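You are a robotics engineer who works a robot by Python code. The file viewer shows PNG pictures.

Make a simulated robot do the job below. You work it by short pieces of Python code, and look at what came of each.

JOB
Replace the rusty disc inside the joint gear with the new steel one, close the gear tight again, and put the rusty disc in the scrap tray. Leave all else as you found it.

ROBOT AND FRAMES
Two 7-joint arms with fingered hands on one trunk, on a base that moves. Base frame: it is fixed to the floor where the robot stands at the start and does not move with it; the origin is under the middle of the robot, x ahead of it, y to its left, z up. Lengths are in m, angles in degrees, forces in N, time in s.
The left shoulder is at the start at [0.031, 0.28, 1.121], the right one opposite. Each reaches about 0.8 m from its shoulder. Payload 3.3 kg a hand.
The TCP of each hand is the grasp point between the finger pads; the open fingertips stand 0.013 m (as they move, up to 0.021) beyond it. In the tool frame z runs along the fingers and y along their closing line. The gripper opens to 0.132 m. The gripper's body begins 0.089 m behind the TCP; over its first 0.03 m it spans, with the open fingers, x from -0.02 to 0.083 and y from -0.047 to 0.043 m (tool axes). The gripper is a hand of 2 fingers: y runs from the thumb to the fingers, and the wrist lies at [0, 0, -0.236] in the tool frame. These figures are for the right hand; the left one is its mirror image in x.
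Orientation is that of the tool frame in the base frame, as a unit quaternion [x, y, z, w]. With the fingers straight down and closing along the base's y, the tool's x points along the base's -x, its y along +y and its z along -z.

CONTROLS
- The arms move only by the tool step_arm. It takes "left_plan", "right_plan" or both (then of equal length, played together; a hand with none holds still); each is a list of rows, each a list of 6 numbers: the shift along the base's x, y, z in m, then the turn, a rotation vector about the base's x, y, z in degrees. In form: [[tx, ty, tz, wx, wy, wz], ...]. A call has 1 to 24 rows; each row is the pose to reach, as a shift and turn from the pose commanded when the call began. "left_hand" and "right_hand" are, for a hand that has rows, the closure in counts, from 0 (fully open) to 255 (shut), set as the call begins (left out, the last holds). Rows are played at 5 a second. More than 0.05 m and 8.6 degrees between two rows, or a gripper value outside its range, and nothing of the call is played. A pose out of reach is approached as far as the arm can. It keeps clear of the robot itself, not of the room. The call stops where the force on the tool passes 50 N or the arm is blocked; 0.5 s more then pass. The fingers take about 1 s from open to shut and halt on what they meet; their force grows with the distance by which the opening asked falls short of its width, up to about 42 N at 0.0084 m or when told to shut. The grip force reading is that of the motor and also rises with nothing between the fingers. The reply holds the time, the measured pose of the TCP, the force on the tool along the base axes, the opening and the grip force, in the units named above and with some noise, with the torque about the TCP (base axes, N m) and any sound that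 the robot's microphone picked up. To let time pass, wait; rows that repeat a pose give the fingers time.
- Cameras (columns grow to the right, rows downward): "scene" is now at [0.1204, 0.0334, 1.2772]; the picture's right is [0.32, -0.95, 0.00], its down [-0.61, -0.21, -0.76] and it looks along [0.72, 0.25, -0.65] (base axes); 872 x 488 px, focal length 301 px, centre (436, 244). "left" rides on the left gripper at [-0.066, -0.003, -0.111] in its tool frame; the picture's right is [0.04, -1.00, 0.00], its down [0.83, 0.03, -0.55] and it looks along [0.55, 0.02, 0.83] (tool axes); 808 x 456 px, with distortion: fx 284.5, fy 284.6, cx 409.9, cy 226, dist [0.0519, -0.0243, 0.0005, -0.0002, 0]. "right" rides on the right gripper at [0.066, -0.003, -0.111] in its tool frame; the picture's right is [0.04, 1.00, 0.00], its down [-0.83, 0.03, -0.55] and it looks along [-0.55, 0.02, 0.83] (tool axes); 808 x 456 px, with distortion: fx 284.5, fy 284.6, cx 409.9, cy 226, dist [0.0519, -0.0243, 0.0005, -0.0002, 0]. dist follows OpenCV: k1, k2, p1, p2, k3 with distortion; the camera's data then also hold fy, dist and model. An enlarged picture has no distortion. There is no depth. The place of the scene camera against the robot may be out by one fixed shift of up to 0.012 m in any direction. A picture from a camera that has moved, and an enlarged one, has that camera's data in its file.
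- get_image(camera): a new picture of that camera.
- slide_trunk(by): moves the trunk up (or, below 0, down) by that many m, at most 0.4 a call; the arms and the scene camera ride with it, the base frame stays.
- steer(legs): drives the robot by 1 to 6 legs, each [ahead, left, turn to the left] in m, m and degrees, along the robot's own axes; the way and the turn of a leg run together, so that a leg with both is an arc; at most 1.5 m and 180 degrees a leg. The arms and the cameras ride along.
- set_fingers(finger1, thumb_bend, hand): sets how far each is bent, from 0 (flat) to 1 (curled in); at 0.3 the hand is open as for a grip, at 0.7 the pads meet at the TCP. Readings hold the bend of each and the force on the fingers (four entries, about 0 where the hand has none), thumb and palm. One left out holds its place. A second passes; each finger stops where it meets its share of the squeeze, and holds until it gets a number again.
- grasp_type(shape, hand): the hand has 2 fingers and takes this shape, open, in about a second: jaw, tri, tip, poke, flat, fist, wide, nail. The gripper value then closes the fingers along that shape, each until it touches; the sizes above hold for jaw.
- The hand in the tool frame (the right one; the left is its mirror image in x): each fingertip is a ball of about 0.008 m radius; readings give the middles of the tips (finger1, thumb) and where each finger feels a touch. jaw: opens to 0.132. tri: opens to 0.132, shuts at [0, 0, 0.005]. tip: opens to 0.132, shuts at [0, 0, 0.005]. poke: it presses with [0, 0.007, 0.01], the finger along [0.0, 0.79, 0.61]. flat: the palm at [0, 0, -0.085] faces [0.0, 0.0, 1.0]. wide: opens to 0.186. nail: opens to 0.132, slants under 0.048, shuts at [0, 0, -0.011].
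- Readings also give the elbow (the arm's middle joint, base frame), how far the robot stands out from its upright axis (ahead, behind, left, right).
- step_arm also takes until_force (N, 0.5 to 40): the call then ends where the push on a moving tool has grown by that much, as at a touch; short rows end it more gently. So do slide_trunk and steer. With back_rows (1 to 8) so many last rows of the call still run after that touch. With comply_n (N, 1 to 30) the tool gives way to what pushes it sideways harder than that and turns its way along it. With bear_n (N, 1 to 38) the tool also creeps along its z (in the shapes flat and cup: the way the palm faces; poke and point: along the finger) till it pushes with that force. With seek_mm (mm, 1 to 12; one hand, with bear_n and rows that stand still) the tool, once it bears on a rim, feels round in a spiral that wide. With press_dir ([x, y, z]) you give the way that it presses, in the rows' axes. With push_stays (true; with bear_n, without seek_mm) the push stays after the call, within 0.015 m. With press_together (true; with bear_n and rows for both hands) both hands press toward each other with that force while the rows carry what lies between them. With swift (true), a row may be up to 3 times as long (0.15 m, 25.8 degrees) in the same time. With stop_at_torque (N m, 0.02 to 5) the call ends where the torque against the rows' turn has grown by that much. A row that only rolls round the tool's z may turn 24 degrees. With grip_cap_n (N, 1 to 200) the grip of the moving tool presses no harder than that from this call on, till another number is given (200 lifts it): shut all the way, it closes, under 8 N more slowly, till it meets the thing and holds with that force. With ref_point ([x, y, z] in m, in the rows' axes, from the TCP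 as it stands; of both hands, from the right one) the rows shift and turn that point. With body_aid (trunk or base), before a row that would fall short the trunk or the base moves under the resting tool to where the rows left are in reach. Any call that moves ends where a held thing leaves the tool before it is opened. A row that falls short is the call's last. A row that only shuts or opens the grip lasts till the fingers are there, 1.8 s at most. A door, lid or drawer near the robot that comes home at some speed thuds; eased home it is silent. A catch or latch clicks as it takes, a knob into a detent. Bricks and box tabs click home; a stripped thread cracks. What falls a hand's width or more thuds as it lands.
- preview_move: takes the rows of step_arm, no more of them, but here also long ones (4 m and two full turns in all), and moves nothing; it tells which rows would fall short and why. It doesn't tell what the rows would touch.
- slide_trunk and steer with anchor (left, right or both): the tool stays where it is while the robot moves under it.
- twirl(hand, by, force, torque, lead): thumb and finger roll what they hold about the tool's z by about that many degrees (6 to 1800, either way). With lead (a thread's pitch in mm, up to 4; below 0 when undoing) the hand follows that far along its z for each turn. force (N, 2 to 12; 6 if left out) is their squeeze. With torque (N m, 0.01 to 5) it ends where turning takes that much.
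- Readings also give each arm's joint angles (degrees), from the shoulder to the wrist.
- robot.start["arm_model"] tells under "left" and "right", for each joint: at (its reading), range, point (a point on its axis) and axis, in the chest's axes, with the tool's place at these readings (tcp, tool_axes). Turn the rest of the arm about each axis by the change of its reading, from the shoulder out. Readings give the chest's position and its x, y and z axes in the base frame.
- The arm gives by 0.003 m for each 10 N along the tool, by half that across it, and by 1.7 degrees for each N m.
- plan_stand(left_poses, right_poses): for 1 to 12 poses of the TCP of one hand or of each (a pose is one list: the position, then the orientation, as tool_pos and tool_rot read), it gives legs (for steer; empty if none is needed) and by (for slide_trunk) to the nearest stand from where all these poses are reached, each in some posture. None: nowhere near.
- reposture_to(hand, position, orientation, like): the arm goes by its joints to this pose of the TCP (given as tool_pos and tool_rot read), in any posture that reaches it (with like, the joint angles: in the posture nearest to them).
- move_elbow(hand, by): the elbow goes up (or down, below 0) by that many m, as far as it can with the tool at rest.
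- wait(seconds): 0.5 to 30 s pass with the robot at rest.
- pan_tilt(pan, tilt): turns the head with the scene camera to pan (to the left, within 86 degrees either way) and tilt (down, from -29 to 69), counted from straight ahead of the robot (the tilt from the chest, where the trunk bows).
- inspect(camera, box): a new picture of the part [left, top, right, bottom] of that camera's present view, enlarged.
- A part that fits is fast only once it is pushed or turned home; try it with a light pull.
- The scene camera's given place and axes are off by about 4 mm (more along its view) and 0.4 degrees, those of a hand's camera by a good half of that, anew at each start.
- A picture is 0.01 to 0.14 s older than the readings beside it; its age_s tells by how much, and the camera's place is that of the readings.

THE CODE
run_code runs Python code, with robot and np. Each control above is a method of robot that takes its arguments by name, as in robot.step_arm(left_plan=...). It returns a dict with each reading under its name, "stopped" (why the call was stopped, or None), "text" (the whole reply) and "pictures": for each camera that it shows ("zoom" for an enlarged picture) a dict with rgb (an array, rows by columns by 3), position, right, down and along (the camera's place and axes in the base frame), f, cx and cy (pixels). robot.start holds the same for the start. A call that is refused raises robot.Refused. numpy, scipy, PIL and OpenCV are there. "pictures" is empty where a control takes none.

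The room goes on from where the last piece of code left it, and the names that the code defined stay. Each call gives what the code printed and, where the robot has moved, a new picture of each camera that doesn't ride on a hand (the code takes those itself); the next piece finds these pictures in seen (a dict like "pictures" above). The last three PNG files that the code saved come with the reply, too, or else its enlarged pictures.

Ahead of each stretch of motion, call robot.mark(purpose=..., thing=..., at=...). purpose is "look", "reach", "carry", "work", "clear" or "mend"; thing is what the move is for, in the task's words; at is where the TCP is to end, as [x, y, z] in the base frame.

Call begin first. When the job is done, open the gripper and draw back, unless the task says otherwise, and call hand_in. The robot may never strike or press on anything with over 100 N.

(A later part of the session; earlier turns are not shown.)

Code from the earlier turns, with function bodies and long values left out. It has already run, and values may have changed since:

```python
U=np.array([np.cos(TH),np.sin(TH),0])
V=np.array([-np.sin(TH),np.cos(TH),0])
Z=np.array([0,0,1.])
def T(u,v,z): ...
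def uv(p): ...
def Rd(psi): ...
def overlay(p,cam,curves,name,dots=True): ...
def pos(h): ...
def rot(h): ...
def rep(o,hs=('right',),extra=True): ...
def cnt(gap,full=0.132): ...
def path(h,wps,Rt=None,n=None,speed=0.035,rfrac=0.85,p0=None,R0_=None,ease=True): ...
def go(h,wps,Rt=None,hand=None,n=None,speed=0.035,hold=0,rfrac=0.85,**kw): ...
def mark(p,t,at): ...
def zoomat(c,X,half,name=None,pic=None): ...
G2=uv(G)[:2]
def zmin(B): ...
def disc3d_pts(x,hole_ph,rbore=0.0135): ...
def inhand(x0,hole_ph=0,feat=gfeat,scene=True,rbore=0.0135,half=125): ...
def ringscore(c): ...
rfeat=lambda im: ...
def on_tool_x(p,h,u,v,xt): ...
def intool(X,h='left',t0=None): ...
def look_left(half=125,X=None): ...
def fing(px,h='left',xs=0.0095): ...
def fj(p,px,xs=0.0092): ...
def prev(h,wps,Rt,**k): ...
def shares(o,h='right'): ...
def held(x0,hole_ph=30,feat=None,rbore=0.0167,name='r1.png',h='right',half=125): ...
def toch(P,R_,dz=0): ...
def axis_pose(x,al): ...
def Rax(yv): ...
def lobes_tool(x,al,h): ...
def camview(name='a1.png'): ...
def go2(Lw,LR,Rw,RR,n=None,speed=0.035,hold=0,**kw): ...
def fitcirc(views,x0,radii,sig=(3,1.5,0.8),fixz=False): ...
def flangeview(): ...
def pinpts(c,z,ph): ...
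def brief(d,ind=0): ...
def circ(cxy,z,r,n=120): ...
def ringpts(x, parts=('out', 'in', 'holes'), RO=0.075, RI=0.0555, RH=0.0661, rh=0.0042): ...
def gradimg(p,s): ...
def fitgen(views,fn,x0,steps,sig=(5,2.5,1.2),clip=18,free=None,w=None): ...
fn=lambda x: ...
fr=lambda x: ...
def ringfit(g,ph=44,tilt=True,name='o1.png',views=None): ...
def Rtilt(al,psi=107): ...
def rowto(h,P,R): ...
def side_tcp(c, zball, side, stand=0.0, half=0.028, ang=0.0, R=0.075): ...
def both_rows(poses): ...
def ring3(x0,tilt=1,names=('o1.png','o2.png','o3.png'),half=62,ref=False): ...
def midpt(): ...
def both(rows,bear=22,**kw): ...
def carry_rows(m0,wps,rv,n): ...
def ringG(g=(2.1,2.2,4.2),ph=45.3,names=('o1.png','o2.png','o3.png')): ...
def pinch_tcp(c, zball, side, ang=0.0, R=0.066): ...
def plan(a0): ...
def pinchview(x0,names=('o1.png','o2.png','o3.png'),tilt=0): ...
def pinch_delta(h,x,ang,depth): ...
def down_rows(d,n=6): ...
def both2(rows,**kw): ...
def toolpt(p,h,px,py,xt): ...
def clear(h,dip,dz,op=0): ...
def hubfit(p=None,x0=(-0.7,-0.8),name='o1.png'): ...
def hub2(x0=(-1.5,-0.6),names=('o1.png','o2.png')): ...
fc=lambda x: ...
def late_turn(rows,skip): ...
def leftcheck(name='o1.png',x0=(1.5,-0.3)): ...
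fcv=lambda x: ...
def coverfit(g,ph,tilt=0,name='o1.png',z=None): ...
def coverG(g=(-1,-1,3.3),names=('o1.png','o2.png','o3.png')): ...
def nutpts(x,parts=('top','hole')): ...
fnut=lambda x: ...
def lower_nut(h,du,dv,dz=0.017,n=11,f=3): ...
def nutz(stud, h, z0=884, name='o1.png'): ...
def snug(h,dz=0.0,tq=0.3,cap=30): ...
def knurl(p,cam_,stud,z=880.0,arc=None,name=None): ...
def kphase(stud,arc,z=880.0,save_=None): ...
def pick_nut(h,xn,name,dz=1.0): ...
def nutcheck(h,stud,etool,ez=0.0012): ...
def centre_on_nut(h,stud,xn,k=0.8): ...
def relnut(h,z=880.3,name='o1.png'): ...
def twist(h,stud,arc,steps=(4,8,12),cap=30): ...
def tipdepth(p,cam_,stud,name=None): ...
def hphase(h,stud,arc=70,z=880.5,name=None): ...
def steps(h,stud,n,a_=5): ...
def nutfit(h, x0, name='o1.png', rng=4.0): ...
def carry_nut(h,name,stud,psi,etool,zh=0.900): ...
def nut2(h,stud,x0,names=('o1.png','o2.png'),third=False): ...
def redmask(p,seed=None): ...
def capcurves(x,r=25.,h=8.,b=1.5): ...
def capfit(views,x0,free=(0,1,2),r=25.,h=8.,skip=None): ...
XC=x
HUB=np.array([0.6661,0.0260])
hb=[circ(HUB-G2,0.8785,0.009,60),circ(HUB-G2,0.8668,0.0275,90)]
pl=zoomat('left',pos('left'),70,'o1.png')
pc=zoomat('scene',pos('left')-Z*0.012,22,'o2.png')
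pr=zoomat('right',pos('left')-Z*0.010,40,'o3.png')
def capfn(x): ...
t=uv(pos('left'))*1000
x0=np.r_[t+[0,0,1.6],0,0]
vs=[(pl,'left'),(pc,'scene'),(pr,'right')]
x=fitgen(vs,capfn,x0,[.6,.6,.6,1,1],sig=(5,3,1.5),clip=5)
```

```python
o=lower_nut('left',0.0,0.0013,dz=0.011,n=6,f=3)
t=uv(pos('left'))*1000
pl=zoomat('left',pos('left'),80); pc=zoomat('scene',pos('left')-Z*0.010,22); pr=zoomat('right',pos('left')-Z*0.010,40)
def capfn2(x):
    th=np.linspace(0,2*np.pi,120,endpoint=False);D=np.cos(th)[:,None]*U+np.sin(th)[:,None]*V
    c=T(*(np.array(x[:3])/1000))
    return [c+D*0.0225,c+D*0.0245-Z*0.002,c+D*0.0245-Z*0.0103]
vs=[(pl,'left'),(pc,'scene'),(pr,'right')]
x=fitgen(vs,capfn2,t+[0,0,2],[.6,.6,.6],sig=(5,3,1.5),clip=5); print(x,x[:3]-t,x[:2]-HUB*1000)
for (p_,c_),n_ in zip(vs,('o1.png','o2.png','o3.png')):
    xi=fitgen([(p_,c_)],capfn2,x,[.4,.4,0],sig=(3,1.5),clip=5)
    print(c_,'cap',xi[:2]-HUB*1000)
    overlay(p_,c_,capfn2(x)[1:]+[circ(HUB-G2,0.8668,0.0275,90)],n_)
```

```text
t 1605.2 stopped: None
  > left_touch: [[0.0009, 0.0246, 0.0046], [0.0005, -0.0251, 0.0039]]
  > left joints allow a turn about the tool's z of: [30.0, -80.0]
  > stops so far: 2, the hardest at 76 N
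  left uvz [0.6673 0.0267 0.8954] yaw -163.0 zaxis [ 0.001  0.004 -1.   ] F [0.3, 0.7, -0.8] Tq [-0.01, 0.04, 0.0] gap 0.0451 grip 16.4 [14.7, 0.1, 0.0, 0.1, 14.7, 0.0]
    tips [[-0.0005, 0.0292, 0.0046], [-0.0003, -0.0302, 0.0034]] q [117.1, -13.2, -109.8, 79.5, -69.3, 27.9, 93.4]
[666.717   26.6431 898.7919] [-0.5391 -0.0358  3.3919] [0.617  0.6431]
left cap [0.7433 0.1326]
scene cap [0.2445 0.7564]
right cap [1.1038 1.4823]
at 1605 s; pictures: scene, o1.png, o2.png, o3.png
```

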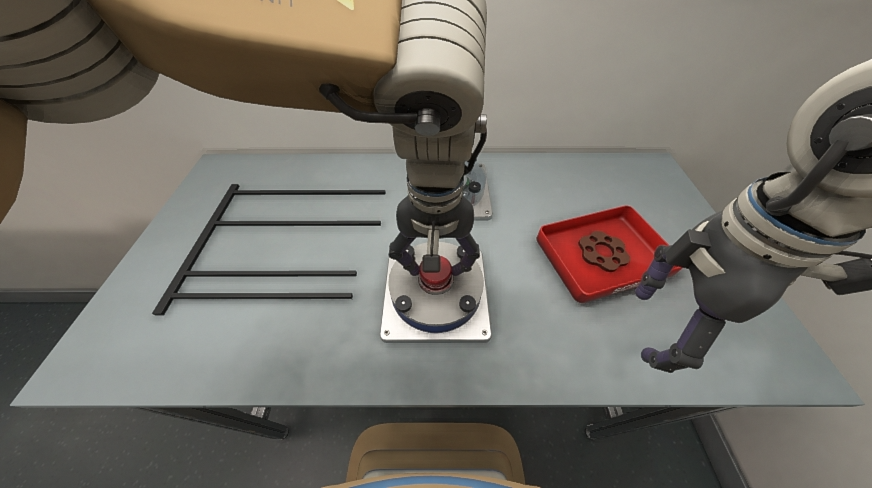

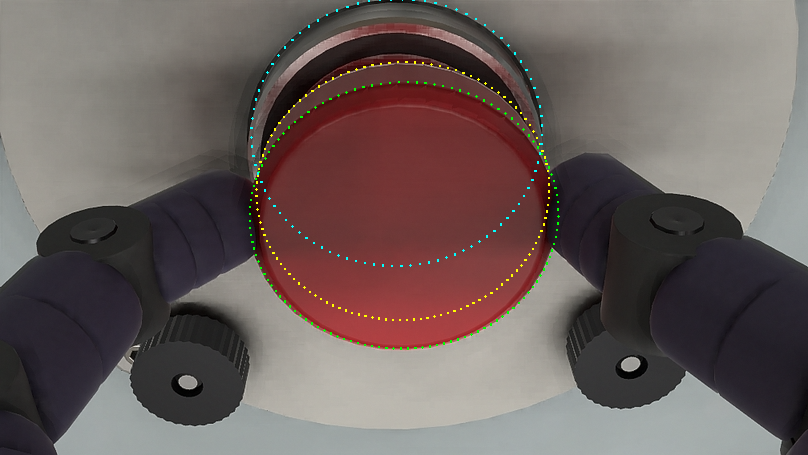

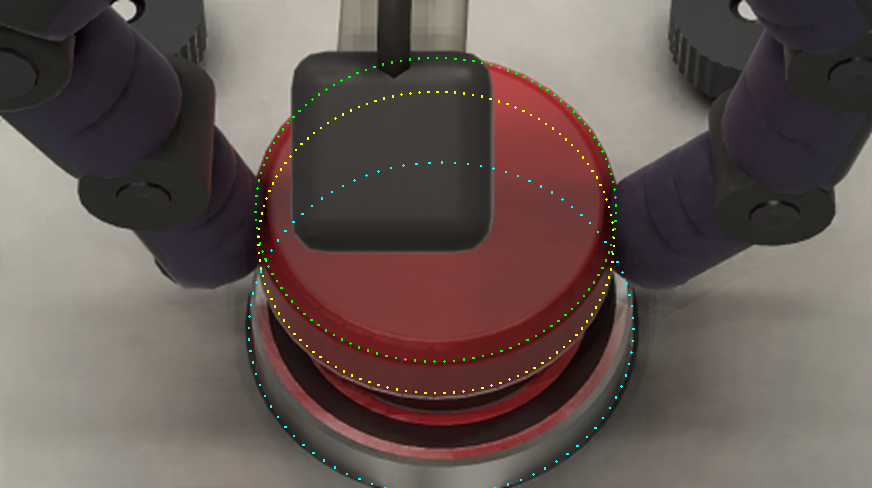

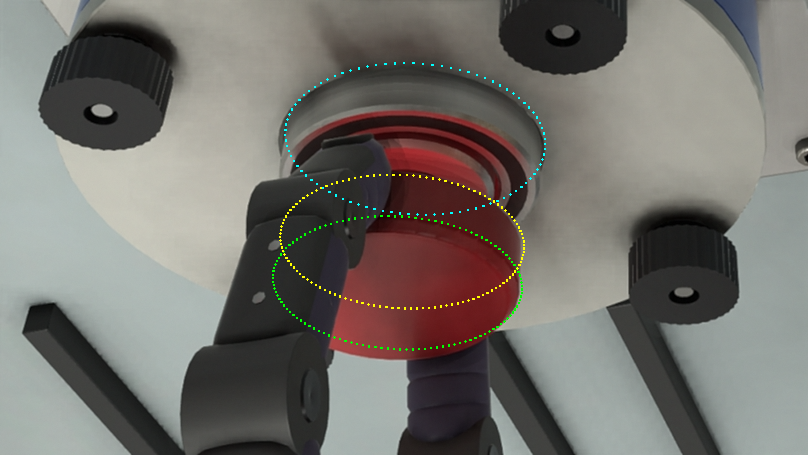

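```python
o=lower_nut('left',-0.0003,-0.0003,dz=0.013,n=9,f=6)
def caplook():
    t=uv(pos('left'))*1000
    pl=zoomat('left',pos('left'),80); pc=zoomat('scene',pos('left')-Z*0.008,22); pr=zoomat('right',pos('left')-Z*0.008,40)
    vs=[(pl,'left'),(pc,'scene'),(pr,'right')]
    x=fitgen(vs,capfn2,t+[0,0,2.5],[.6,.6,.6],sig=(5,3,1.5),clip=5); print('cap',x,'rel',x[:3]-t,'vs hub',x[:2]-HUB*1000)
    for (p_,c_),n_ in zip(vs,('o1.png','o2.png','o3.png')):
        overlay(p_,c_,[capfn2(x)[2][::3]],n_)
    return x
x=caplook()
```

```text
t 1607.6 stopped: stopped in row 9 (left hand): the force on the tool changed by as much as was asked; the commanded pose now lies on the row's line, as far along as the tool got
  > left_touch: [[0.0005, 0.0247, 0.0058], [0.0014, -0.0249, 0.0035]]
  > left joints allow a turn about the tool's z of: [40.0, -80.0]
  > stops so far: 2, the hardest at 76 N
  > stopped in row 9 (left hand): the force on the tool changed by as much as was asked; the commanded pose now lies on the row's line, as far along as the tool got
  left uvz [0.6665 0.0266 0.8863] yaw -163.0 zaxis [ 0.001  0.004 -1.   ] F [-0.2, -1.0, 1.4] Tq [-0.02, -0.02, 0.02] gap 0.0448 grip 16.1 [15.2, 0.1, 0.0, 0.0, 15.3, 0.1]
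    tips [[-0.0005, 0.0292, 0.0046], [-0.0003, -0.0302, 0.0034]] q [115.9, -13.5, -110.2, 79.4, -68.9, 26.8, 93.6]
cap [666.4349  26.2543 890.3899] rel [-0.0641 -0.3424  4.0899] vs hub [0.3349 0.2543]
at 1608 s; pictures: scene, o1.png, o2.png, o3.png
```

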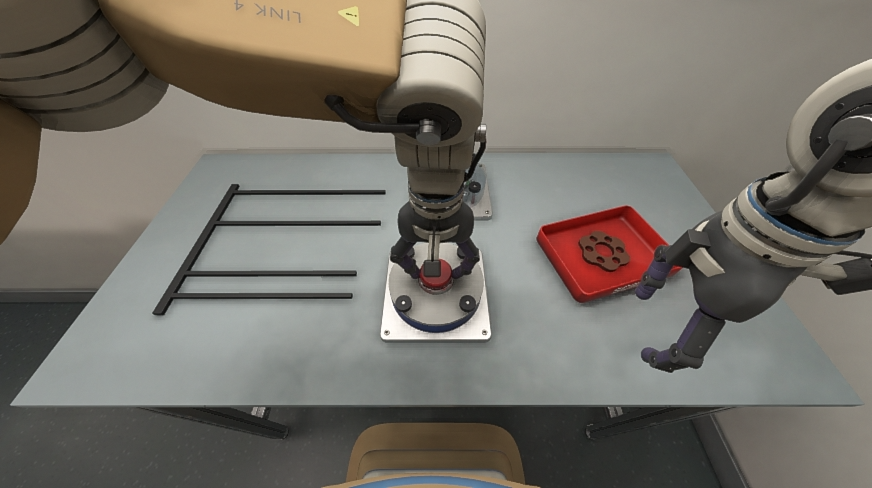

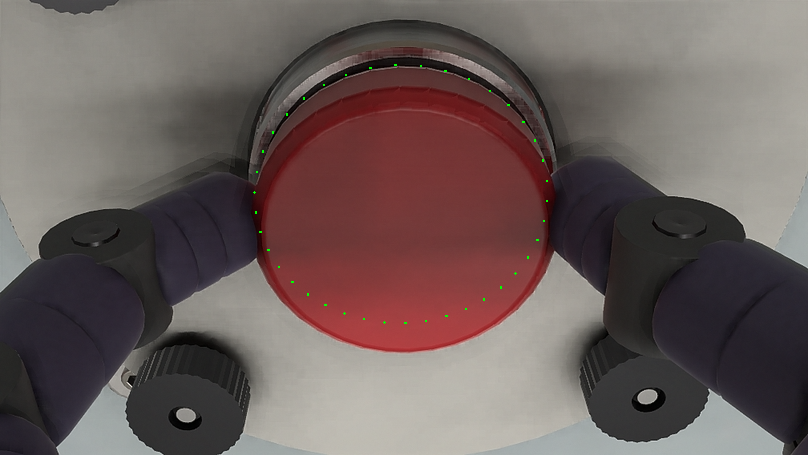

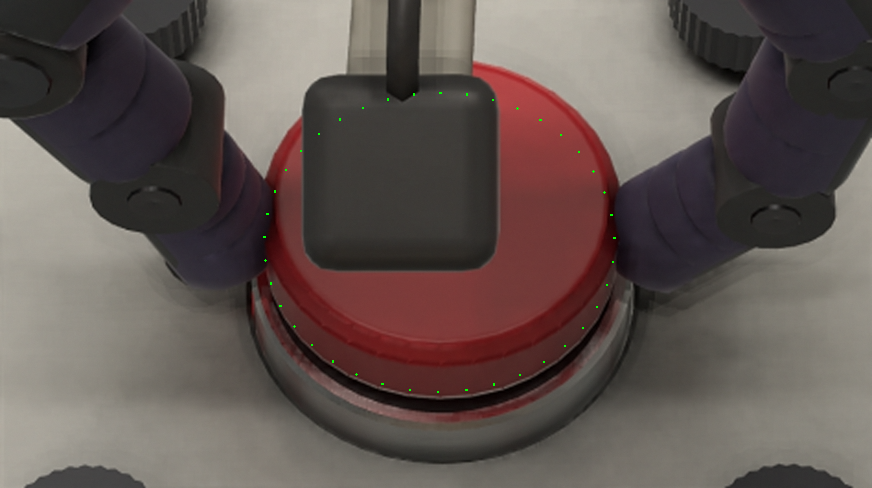

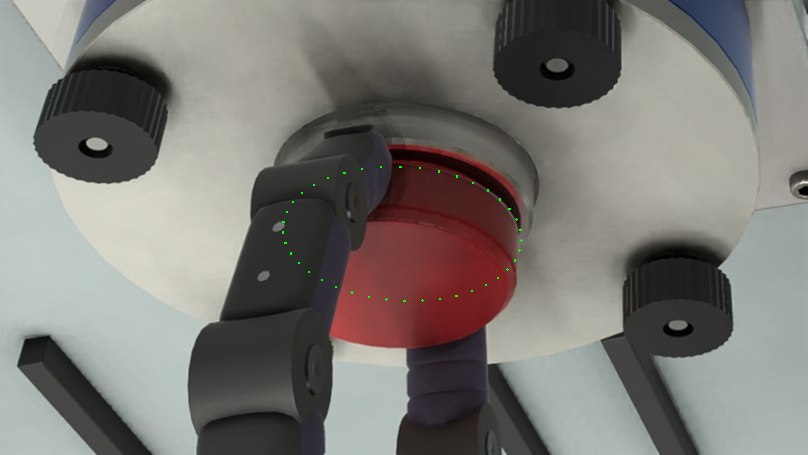

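```python
mark('work','red cap',pos('left')-Z*0.002)
o=robot.step_arm(left_plan=[[0]*6]*8,bear_n=16,grip_cap_n=22); rep(o,('left',))
x=caplook()
```

```text
t 1609.3 stopped: None
  > left_mean force: [-1.87, -0.17, 11.97]
  > left_touch: [[0.0011, 0.0249, 0.0035], [0.0002, -0.0244, 0.0041]]
  > right_mean force: [-0.04, -0.13, 0.01]
  > left joints allow a turn about the tool's z of: [40.0, -80.0]
  > heard: snap
  > stops so far: 2, the hardest at 76 N
  left uvz [0.6667 0.0257 0.8834] yaw -162.9 zaxis [ 0.002  0.002 -1.   ] F [-3.0, 0.7, 14.1] Tq [-0.01, -0.03, -0.01] gap 0.0451 grip 22.0 [22.7, 0.0, 0.1, 0.1, 23.6, 0.1]
    tips [[0.0002, 0.0301, 0.0039], [0.0, -0.0287, 0.0041]] q [115.3, -13.5, -110.3, 79.2, -68.7, 26.3, 93.5]
cap [666.5556  25.8814 889.196 ] rel [-0.1876  0.196   5.796 ] vs hub [ 0.4556 -0.1186]
at 1609 s; pictures: scene, o1.png, o2.png, o3.png
```

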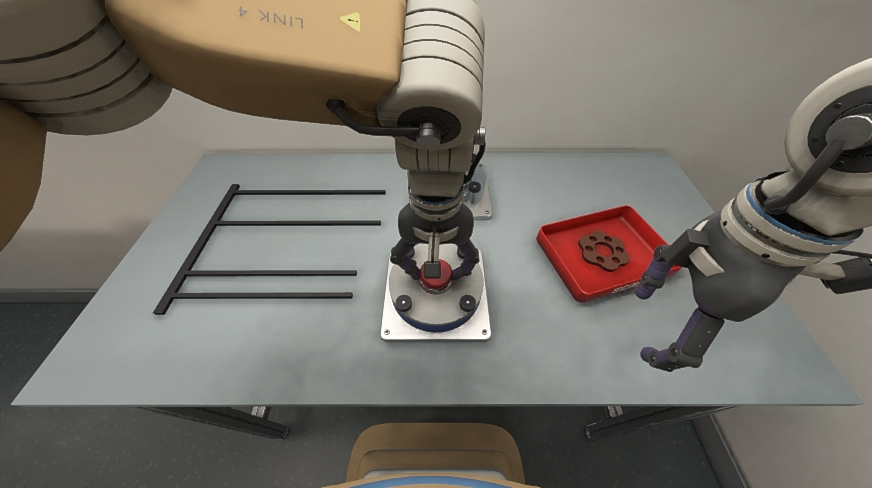

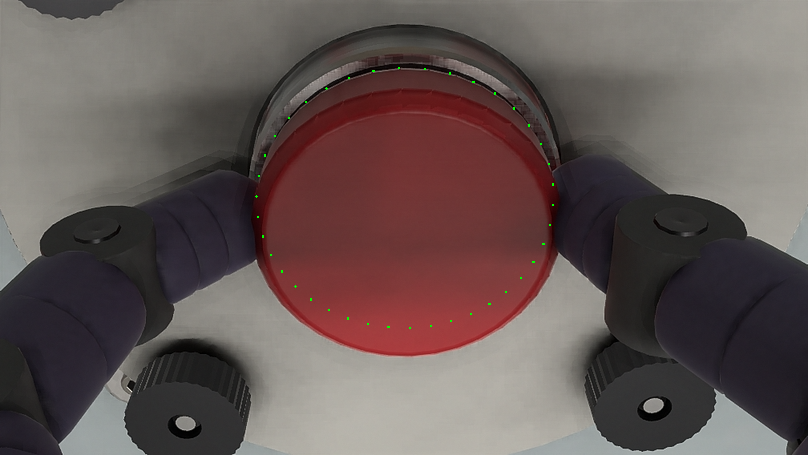

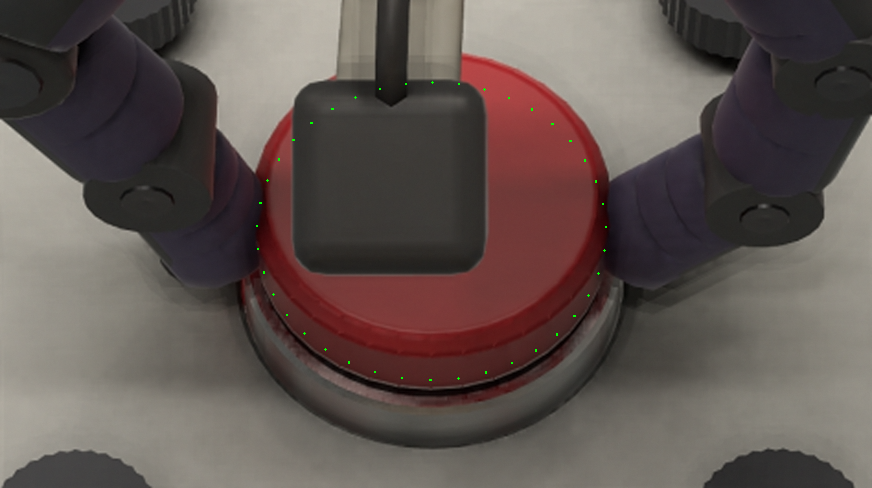

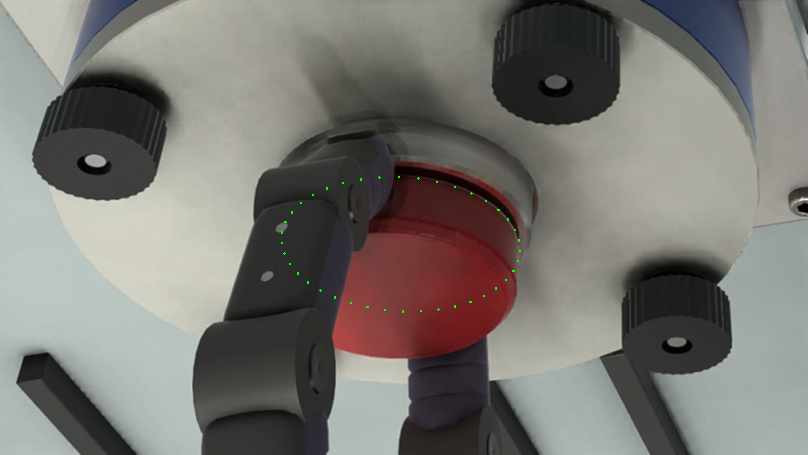

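```python
rows=[[0,0,0.0012,0,0,0],[0,0,0.0024,0,0,0],[0,0,0.003,0,0,0],[0,0,0.003,0,0,0],[0,0,0.003,0,0,0]]
o=robot.step_arm(left_plan=rows); rep(o,('left',))
x=caplook()
```

```text
t 1610.4 stopped: None
  > left_mean force: [-1.2, -0.9, 9.01]
  > left_touch: [[0.0016, 0.0262, 0.0037], [0.001, -0.0239, 0.0041]]
  > right_mean force: [0.34, 0.34, -0.13]
  > left joints allow a turn about the tool's z of: [40.0, -80.0]
  > stops so far: 2, the hardest at 76 N
  left uvz [0.6667 0.0258 0.8838] yaw -163.0 zaxis [ 0.002  0.002 -1.   ] F [-0.5, -1.8, 9.2] Tq [-0.06, -0.03, -0.01] gap 0.0449 grip 22.0 [23.1, 0.0, 0.0, 0.0, 22.0, 0.0]
    tips [[0.0002, 0.0301, 0.0039], [0.0, -0.0287, 0.0041]] q [115.4, -13.2, -110.2, 79.6, -68.7, 26.2, 93.6]
cap [666.1327  25.9347 889.2253] rel [-0.5441  0.1243  5.4253] vs hub [ 0.0327 -0.0653]
at 1610 s; pictures: scene, o1.png, o2.png, o3.png
```

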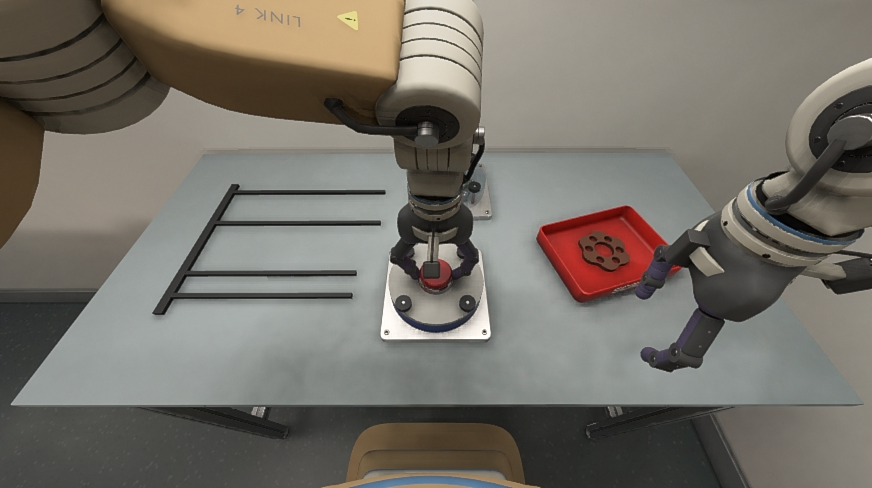

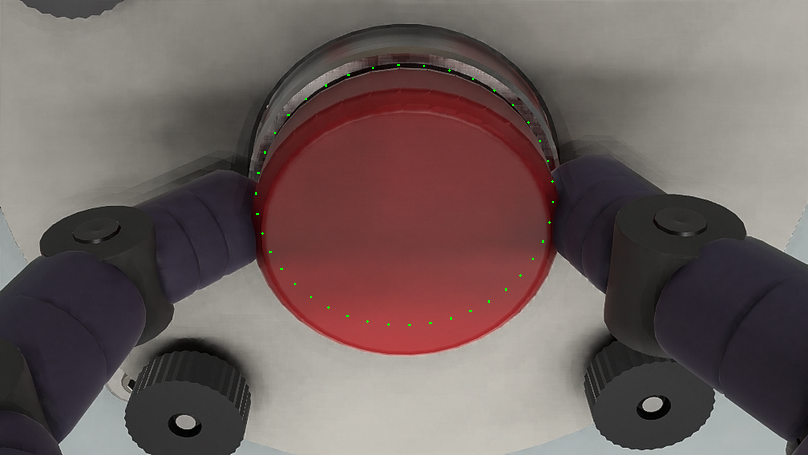

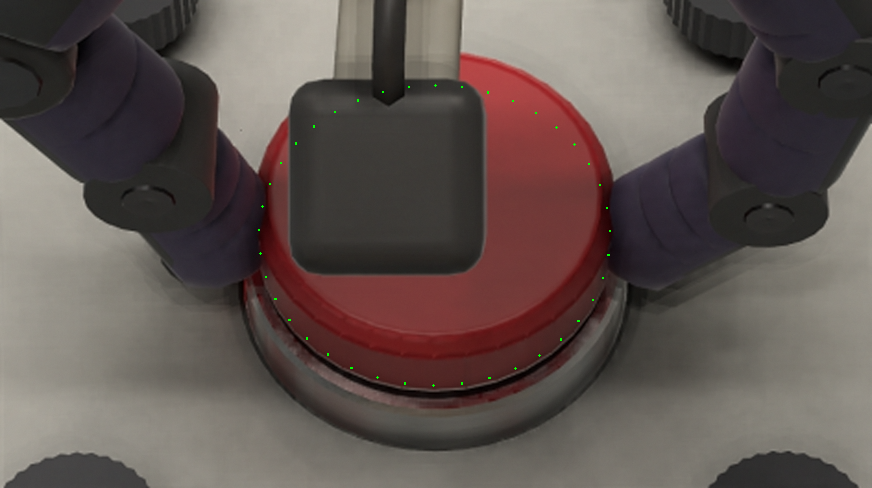

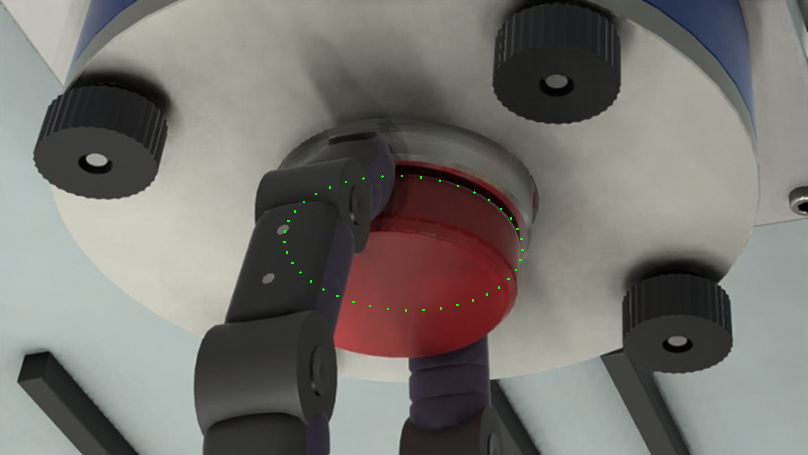

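```python
rows=[[0,0,0.0015,0,0,0],[0,0,0.003,0,0,0],[0,0,0.004,0,0,0],[0,0,0.004,0,0,0],[0,0,0.004,0,0,0]]
o=robot.step_arm(left_plan=rows); rep(o,('left',))
Fz=o['left_mean force'][2]
if Fz>-1.5 and 'heard' not in o['text']:
    dz=min(0.003,(Fz+2.5)*0.00045)
    o=robot.step_arm(left_plan=[[0,0,dz*0.6,0,0,0]]+[[0,0,dz,0,0,0]]*3); rep(o,('left',))
x=caplook()
```

```text
t 1611.5 stopped: None
  > left_mean force: [-1.73, -1.53, -0.94]
  > left_touch: [[0.0, 0.0263, 0.0057], [0.0009, -0.0239, 0.0034]]
  > right_mean force: [0.24, 0.27, 0.06]
  > left joints allow a turn about the tool's z of: [40.0, -80.0]
  > stops so far: 2, the hardest at 76 N
  left uvz [0.6648 0.0272 0.8841] yaw -163.0 zaxis [ 0.001  0.004 -1.   ] F [-1.8, -0.8, -2.2] Tq [-0.03, -0.01, 0.0] gap 0.0427 grip 22.1 [19.5, 0.0, 0.0, 0.0, 18.7, 0.0]
    tips [[0.0, 0.0274, 0.0042], [-0.0001, -0.0288, 0.004]] q [115.5, -13.3, -110.0, 79.7, -69.0, 26.3, 93.7]
t 1612.4 stopped: None
  > left_mean force: [-1.55, -0.91, -2.04]
  > left_touch: [[0.0003, 0.0249, 0.0055], [0.0012, -0.0235, 0.0046]]
  > right_mean force: [-0.03, -0.09, -0.11]
  > left joints allow a turn about the tool's z of: [40.0, -80.0]
  > stops so far: 2, the hardest at 76 N
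  left uvz [0.6649 0.0272 0.8842] yaw -163.0 zaxis [ 0.001  0.004 -1.   ] F [-1.3, 0.2, -2.7] Tq [-0.05, 0.04, 0.02] gap 0.0427 grip 21.6 [19.5, 0.0, 0.0, 0.0, 19.0, 0.0]
    tips [[0.0, 0.0274, 0.0042], [-0.0001, -0.0288, 0.004]] q [115.5, -13.3, -110.0, 79.7, -69.0, 26.3, 93.7]
cap [666.9522  26.3496 889.754 ] rel [ 2.0497 -0.8398  5.554 ] vs hub [0.8522 0.3496]
at 1612 s; pictures: scene, o1.png, o2.png, o3.png
```

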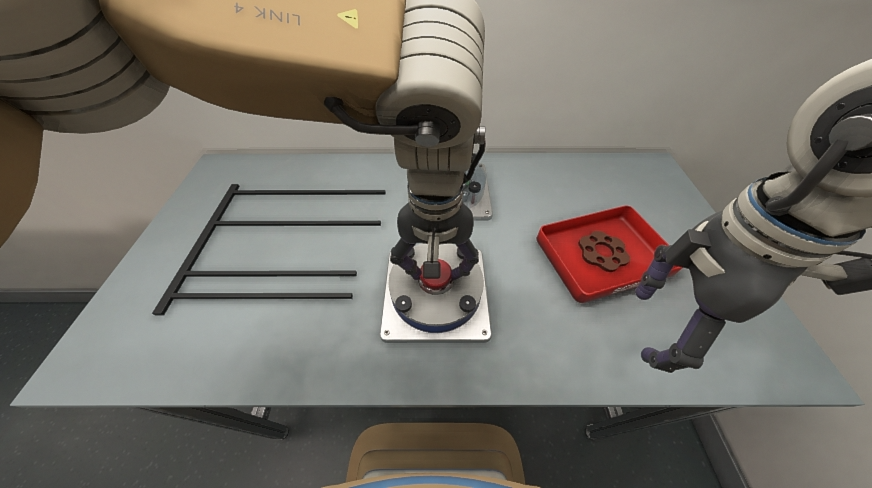

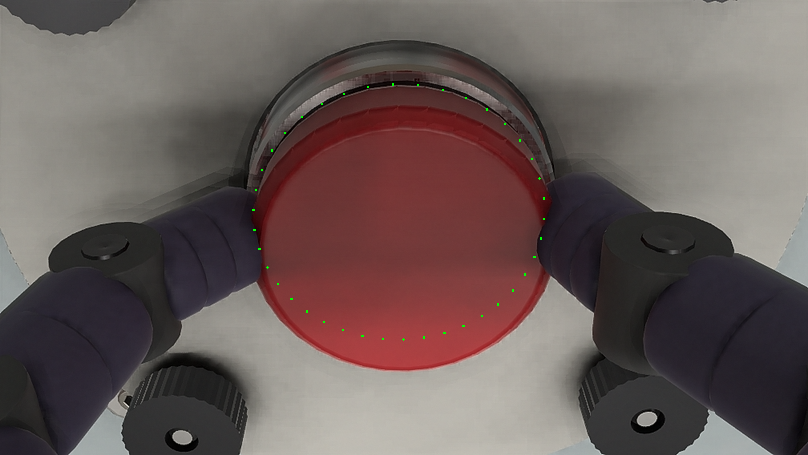

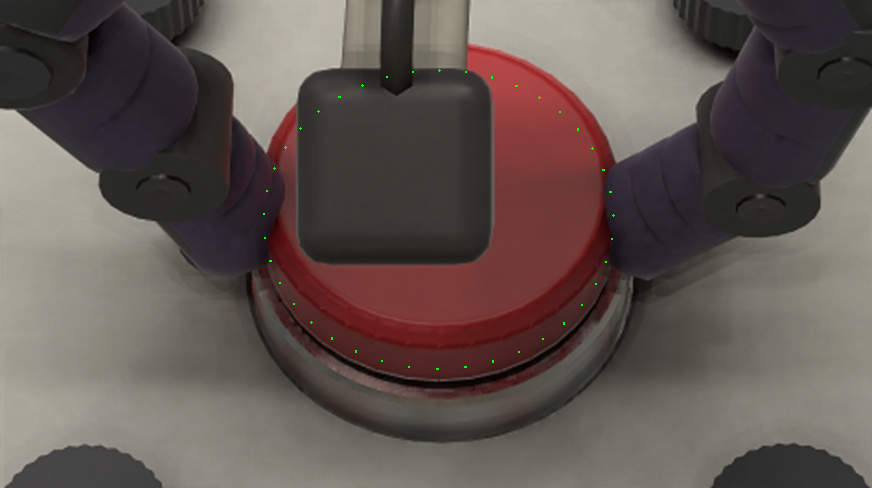

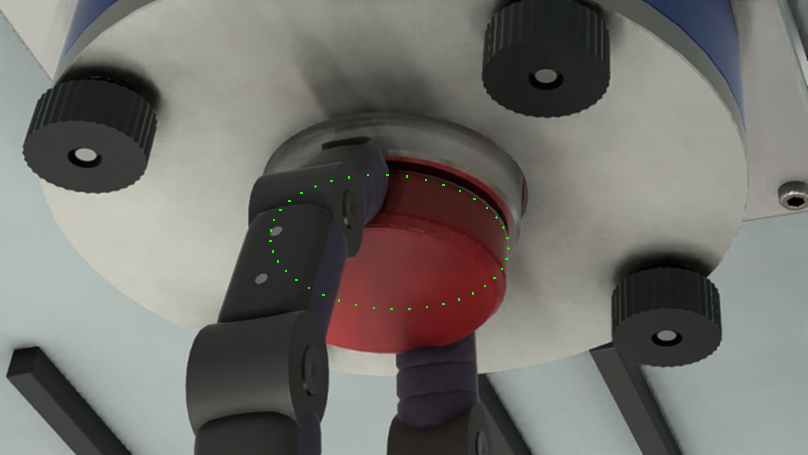

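```python
p=uv(pos('left'))
mark('clear','red cap',T(0.58,0.26,0.98))
rows=[[0]*6]*2+path('left',[T(p[0],p[1],0.905),T(p[0]-0.012,p[1]+0.035,0.945),T(0.58,0.26,0.98)],Rd(190),n=12)
print(robot.preview_move(left_plan=rows)['text'][:200])
o=robot.step_arm(left_plan=rows,left_hand=cnt(0.085)); rep(o,('left','right'))
pg=zoomat('scene',T(G2[0],G2[1],0.86),60,'o1.png')
pm=zoomat('scene',T(0.917,0.0,0.87),45,'o2.png')
pt=zoomat('scene',T(0.72,-0.30,0.83),65,'o3.png')
```

```text
every row is in reach
left fingertips at the last pose, as now bent (base frame): [[0.485, 0.391, 0.978], [0.475, 0.446, 0.978]]
t 1617.1 stopped: None
  > left joints allow a turn about the tool's z of: [260.0, -80.0]
  > stops so far: 2, the hardest at 76 N
  left uvz [0.5817 0.2601 0.9817] yaw -169.7 zaxis [-0.004  0.001 -1.   ] F [-0.9, 0.1, -1.1] Tq [-0.04, -0.01, -0.01] gap 0.0834 grip 0.1 [0.0, 0.0, 0.0, 0.0, 0.1, 0.0]
    tips [[-0.0007, 0.0516, 0.0052], [-0.0001, -0.0508, 0.0039]] q [138.7, 35.8, -107.6, 133.9, -71.4, 33.8, 90.9]
  right uvz [ 0.5587 -0.2105  0.9605] yaw 89.7 zaxis [ 0.  0. -1.] F [0.4, -0.3, 1.0] Tq [-0.03, 0.0, -0.01] gap 0.0597 grip 0.1 [0.0, 0.0, 0.1, 0.1, 0.0, 0.1]
    tips [[0.0001, 0.0372, 0.0052], [0.0003, -0.0389, 0.0036]] q [137.2, 38.9, -107.2, 142.4, -69.4, 30.0, 31.3]
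at 1617 s; pictures: scene, o1.png, o2.png, o3.png
```

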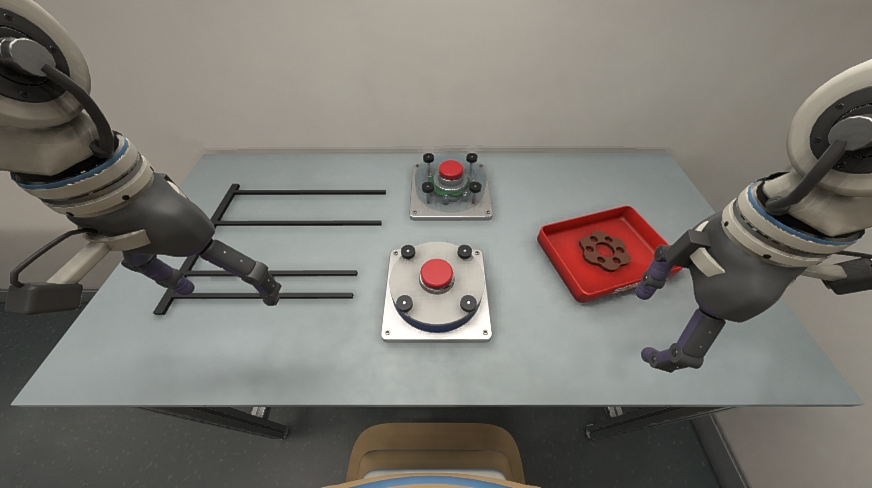

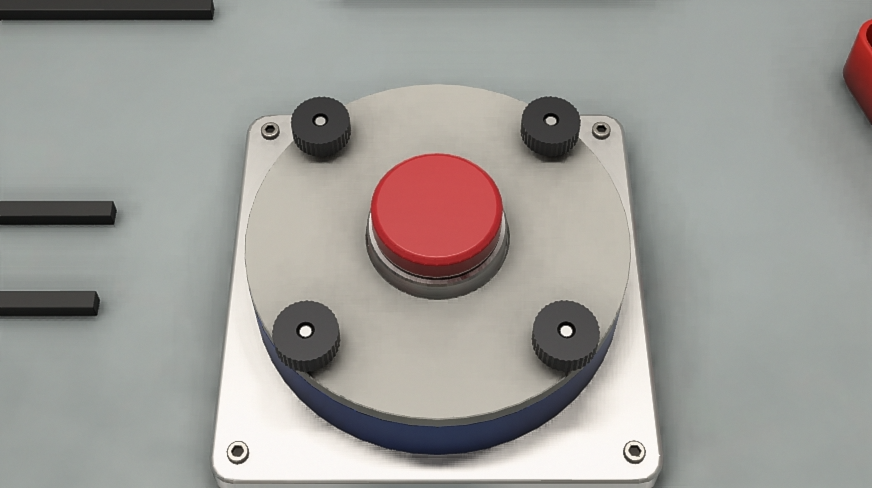

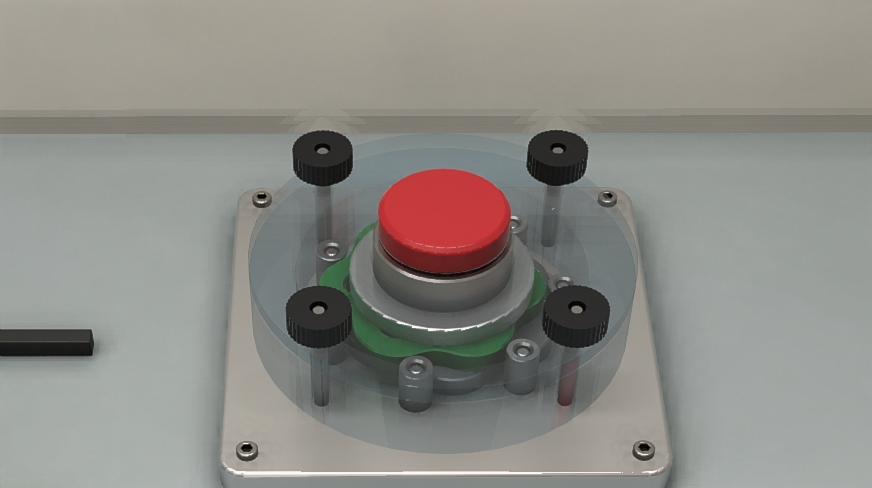

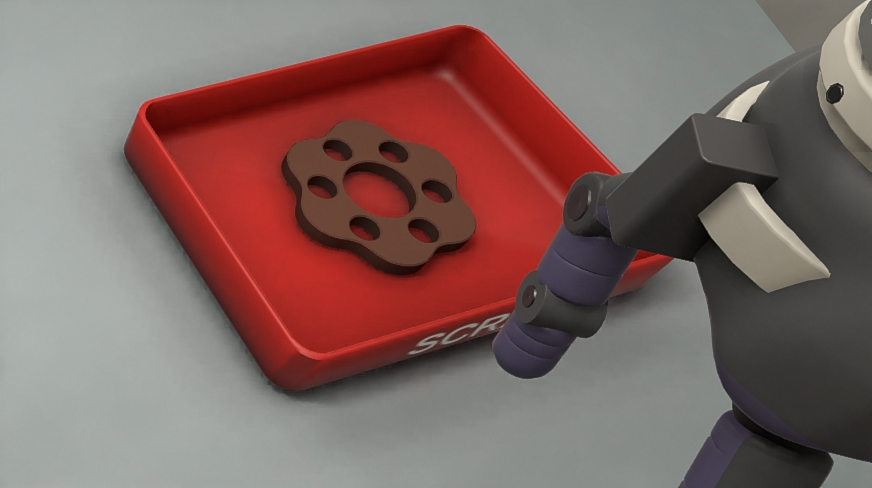

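```python
from PIL import Image as _I
st=robot.start['pictures']['scene']
_I.fromarray(np.asarray(st['rgb'])).save('o1.png')
pr=zoomat('right',T(G2[0],G2[1],0.865),60,'o2.png')
try:
    pl=zoomat('left',T(G2[0],G2[1],0.865),60,'o3.png')
except Exception as e: print(e)
```

```text
at 1617 s; pictures: o1.png, o2.png, o3.png
```

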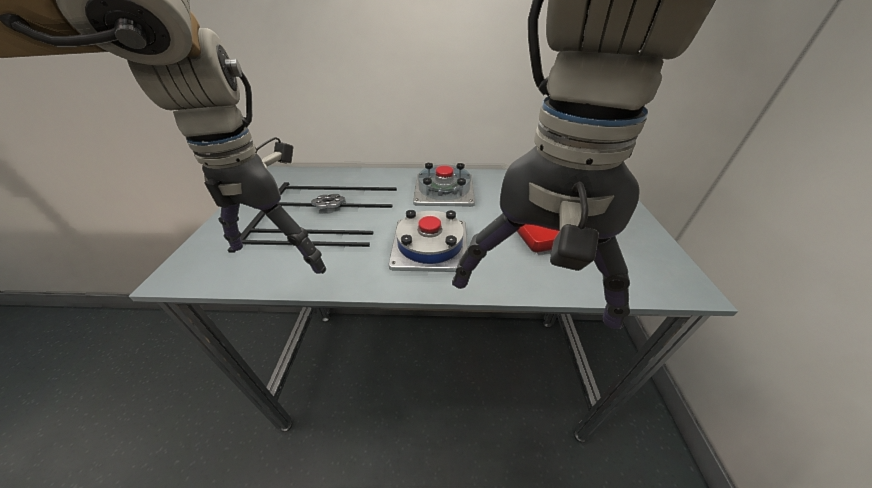

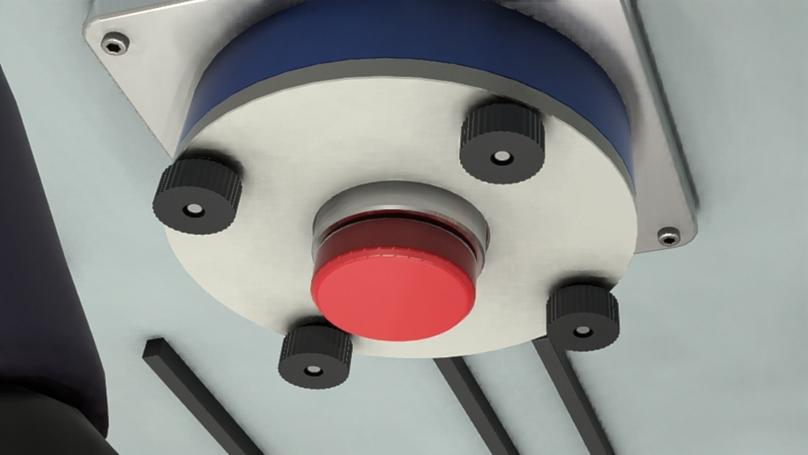

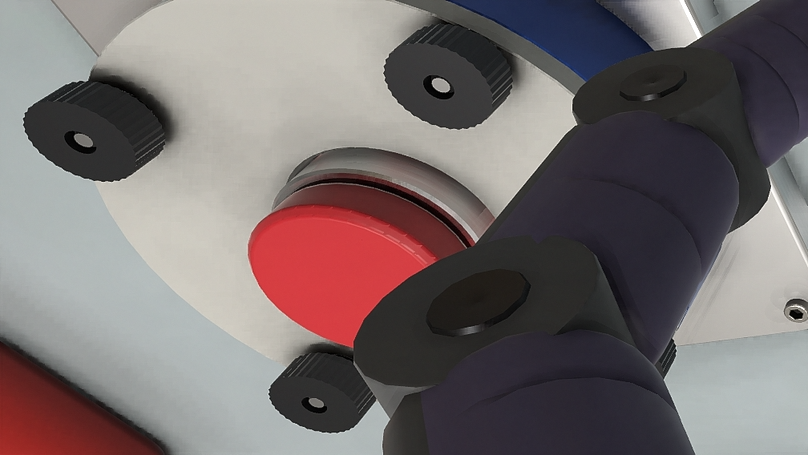

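Request:
hand_in()

```text
Handed in.
```

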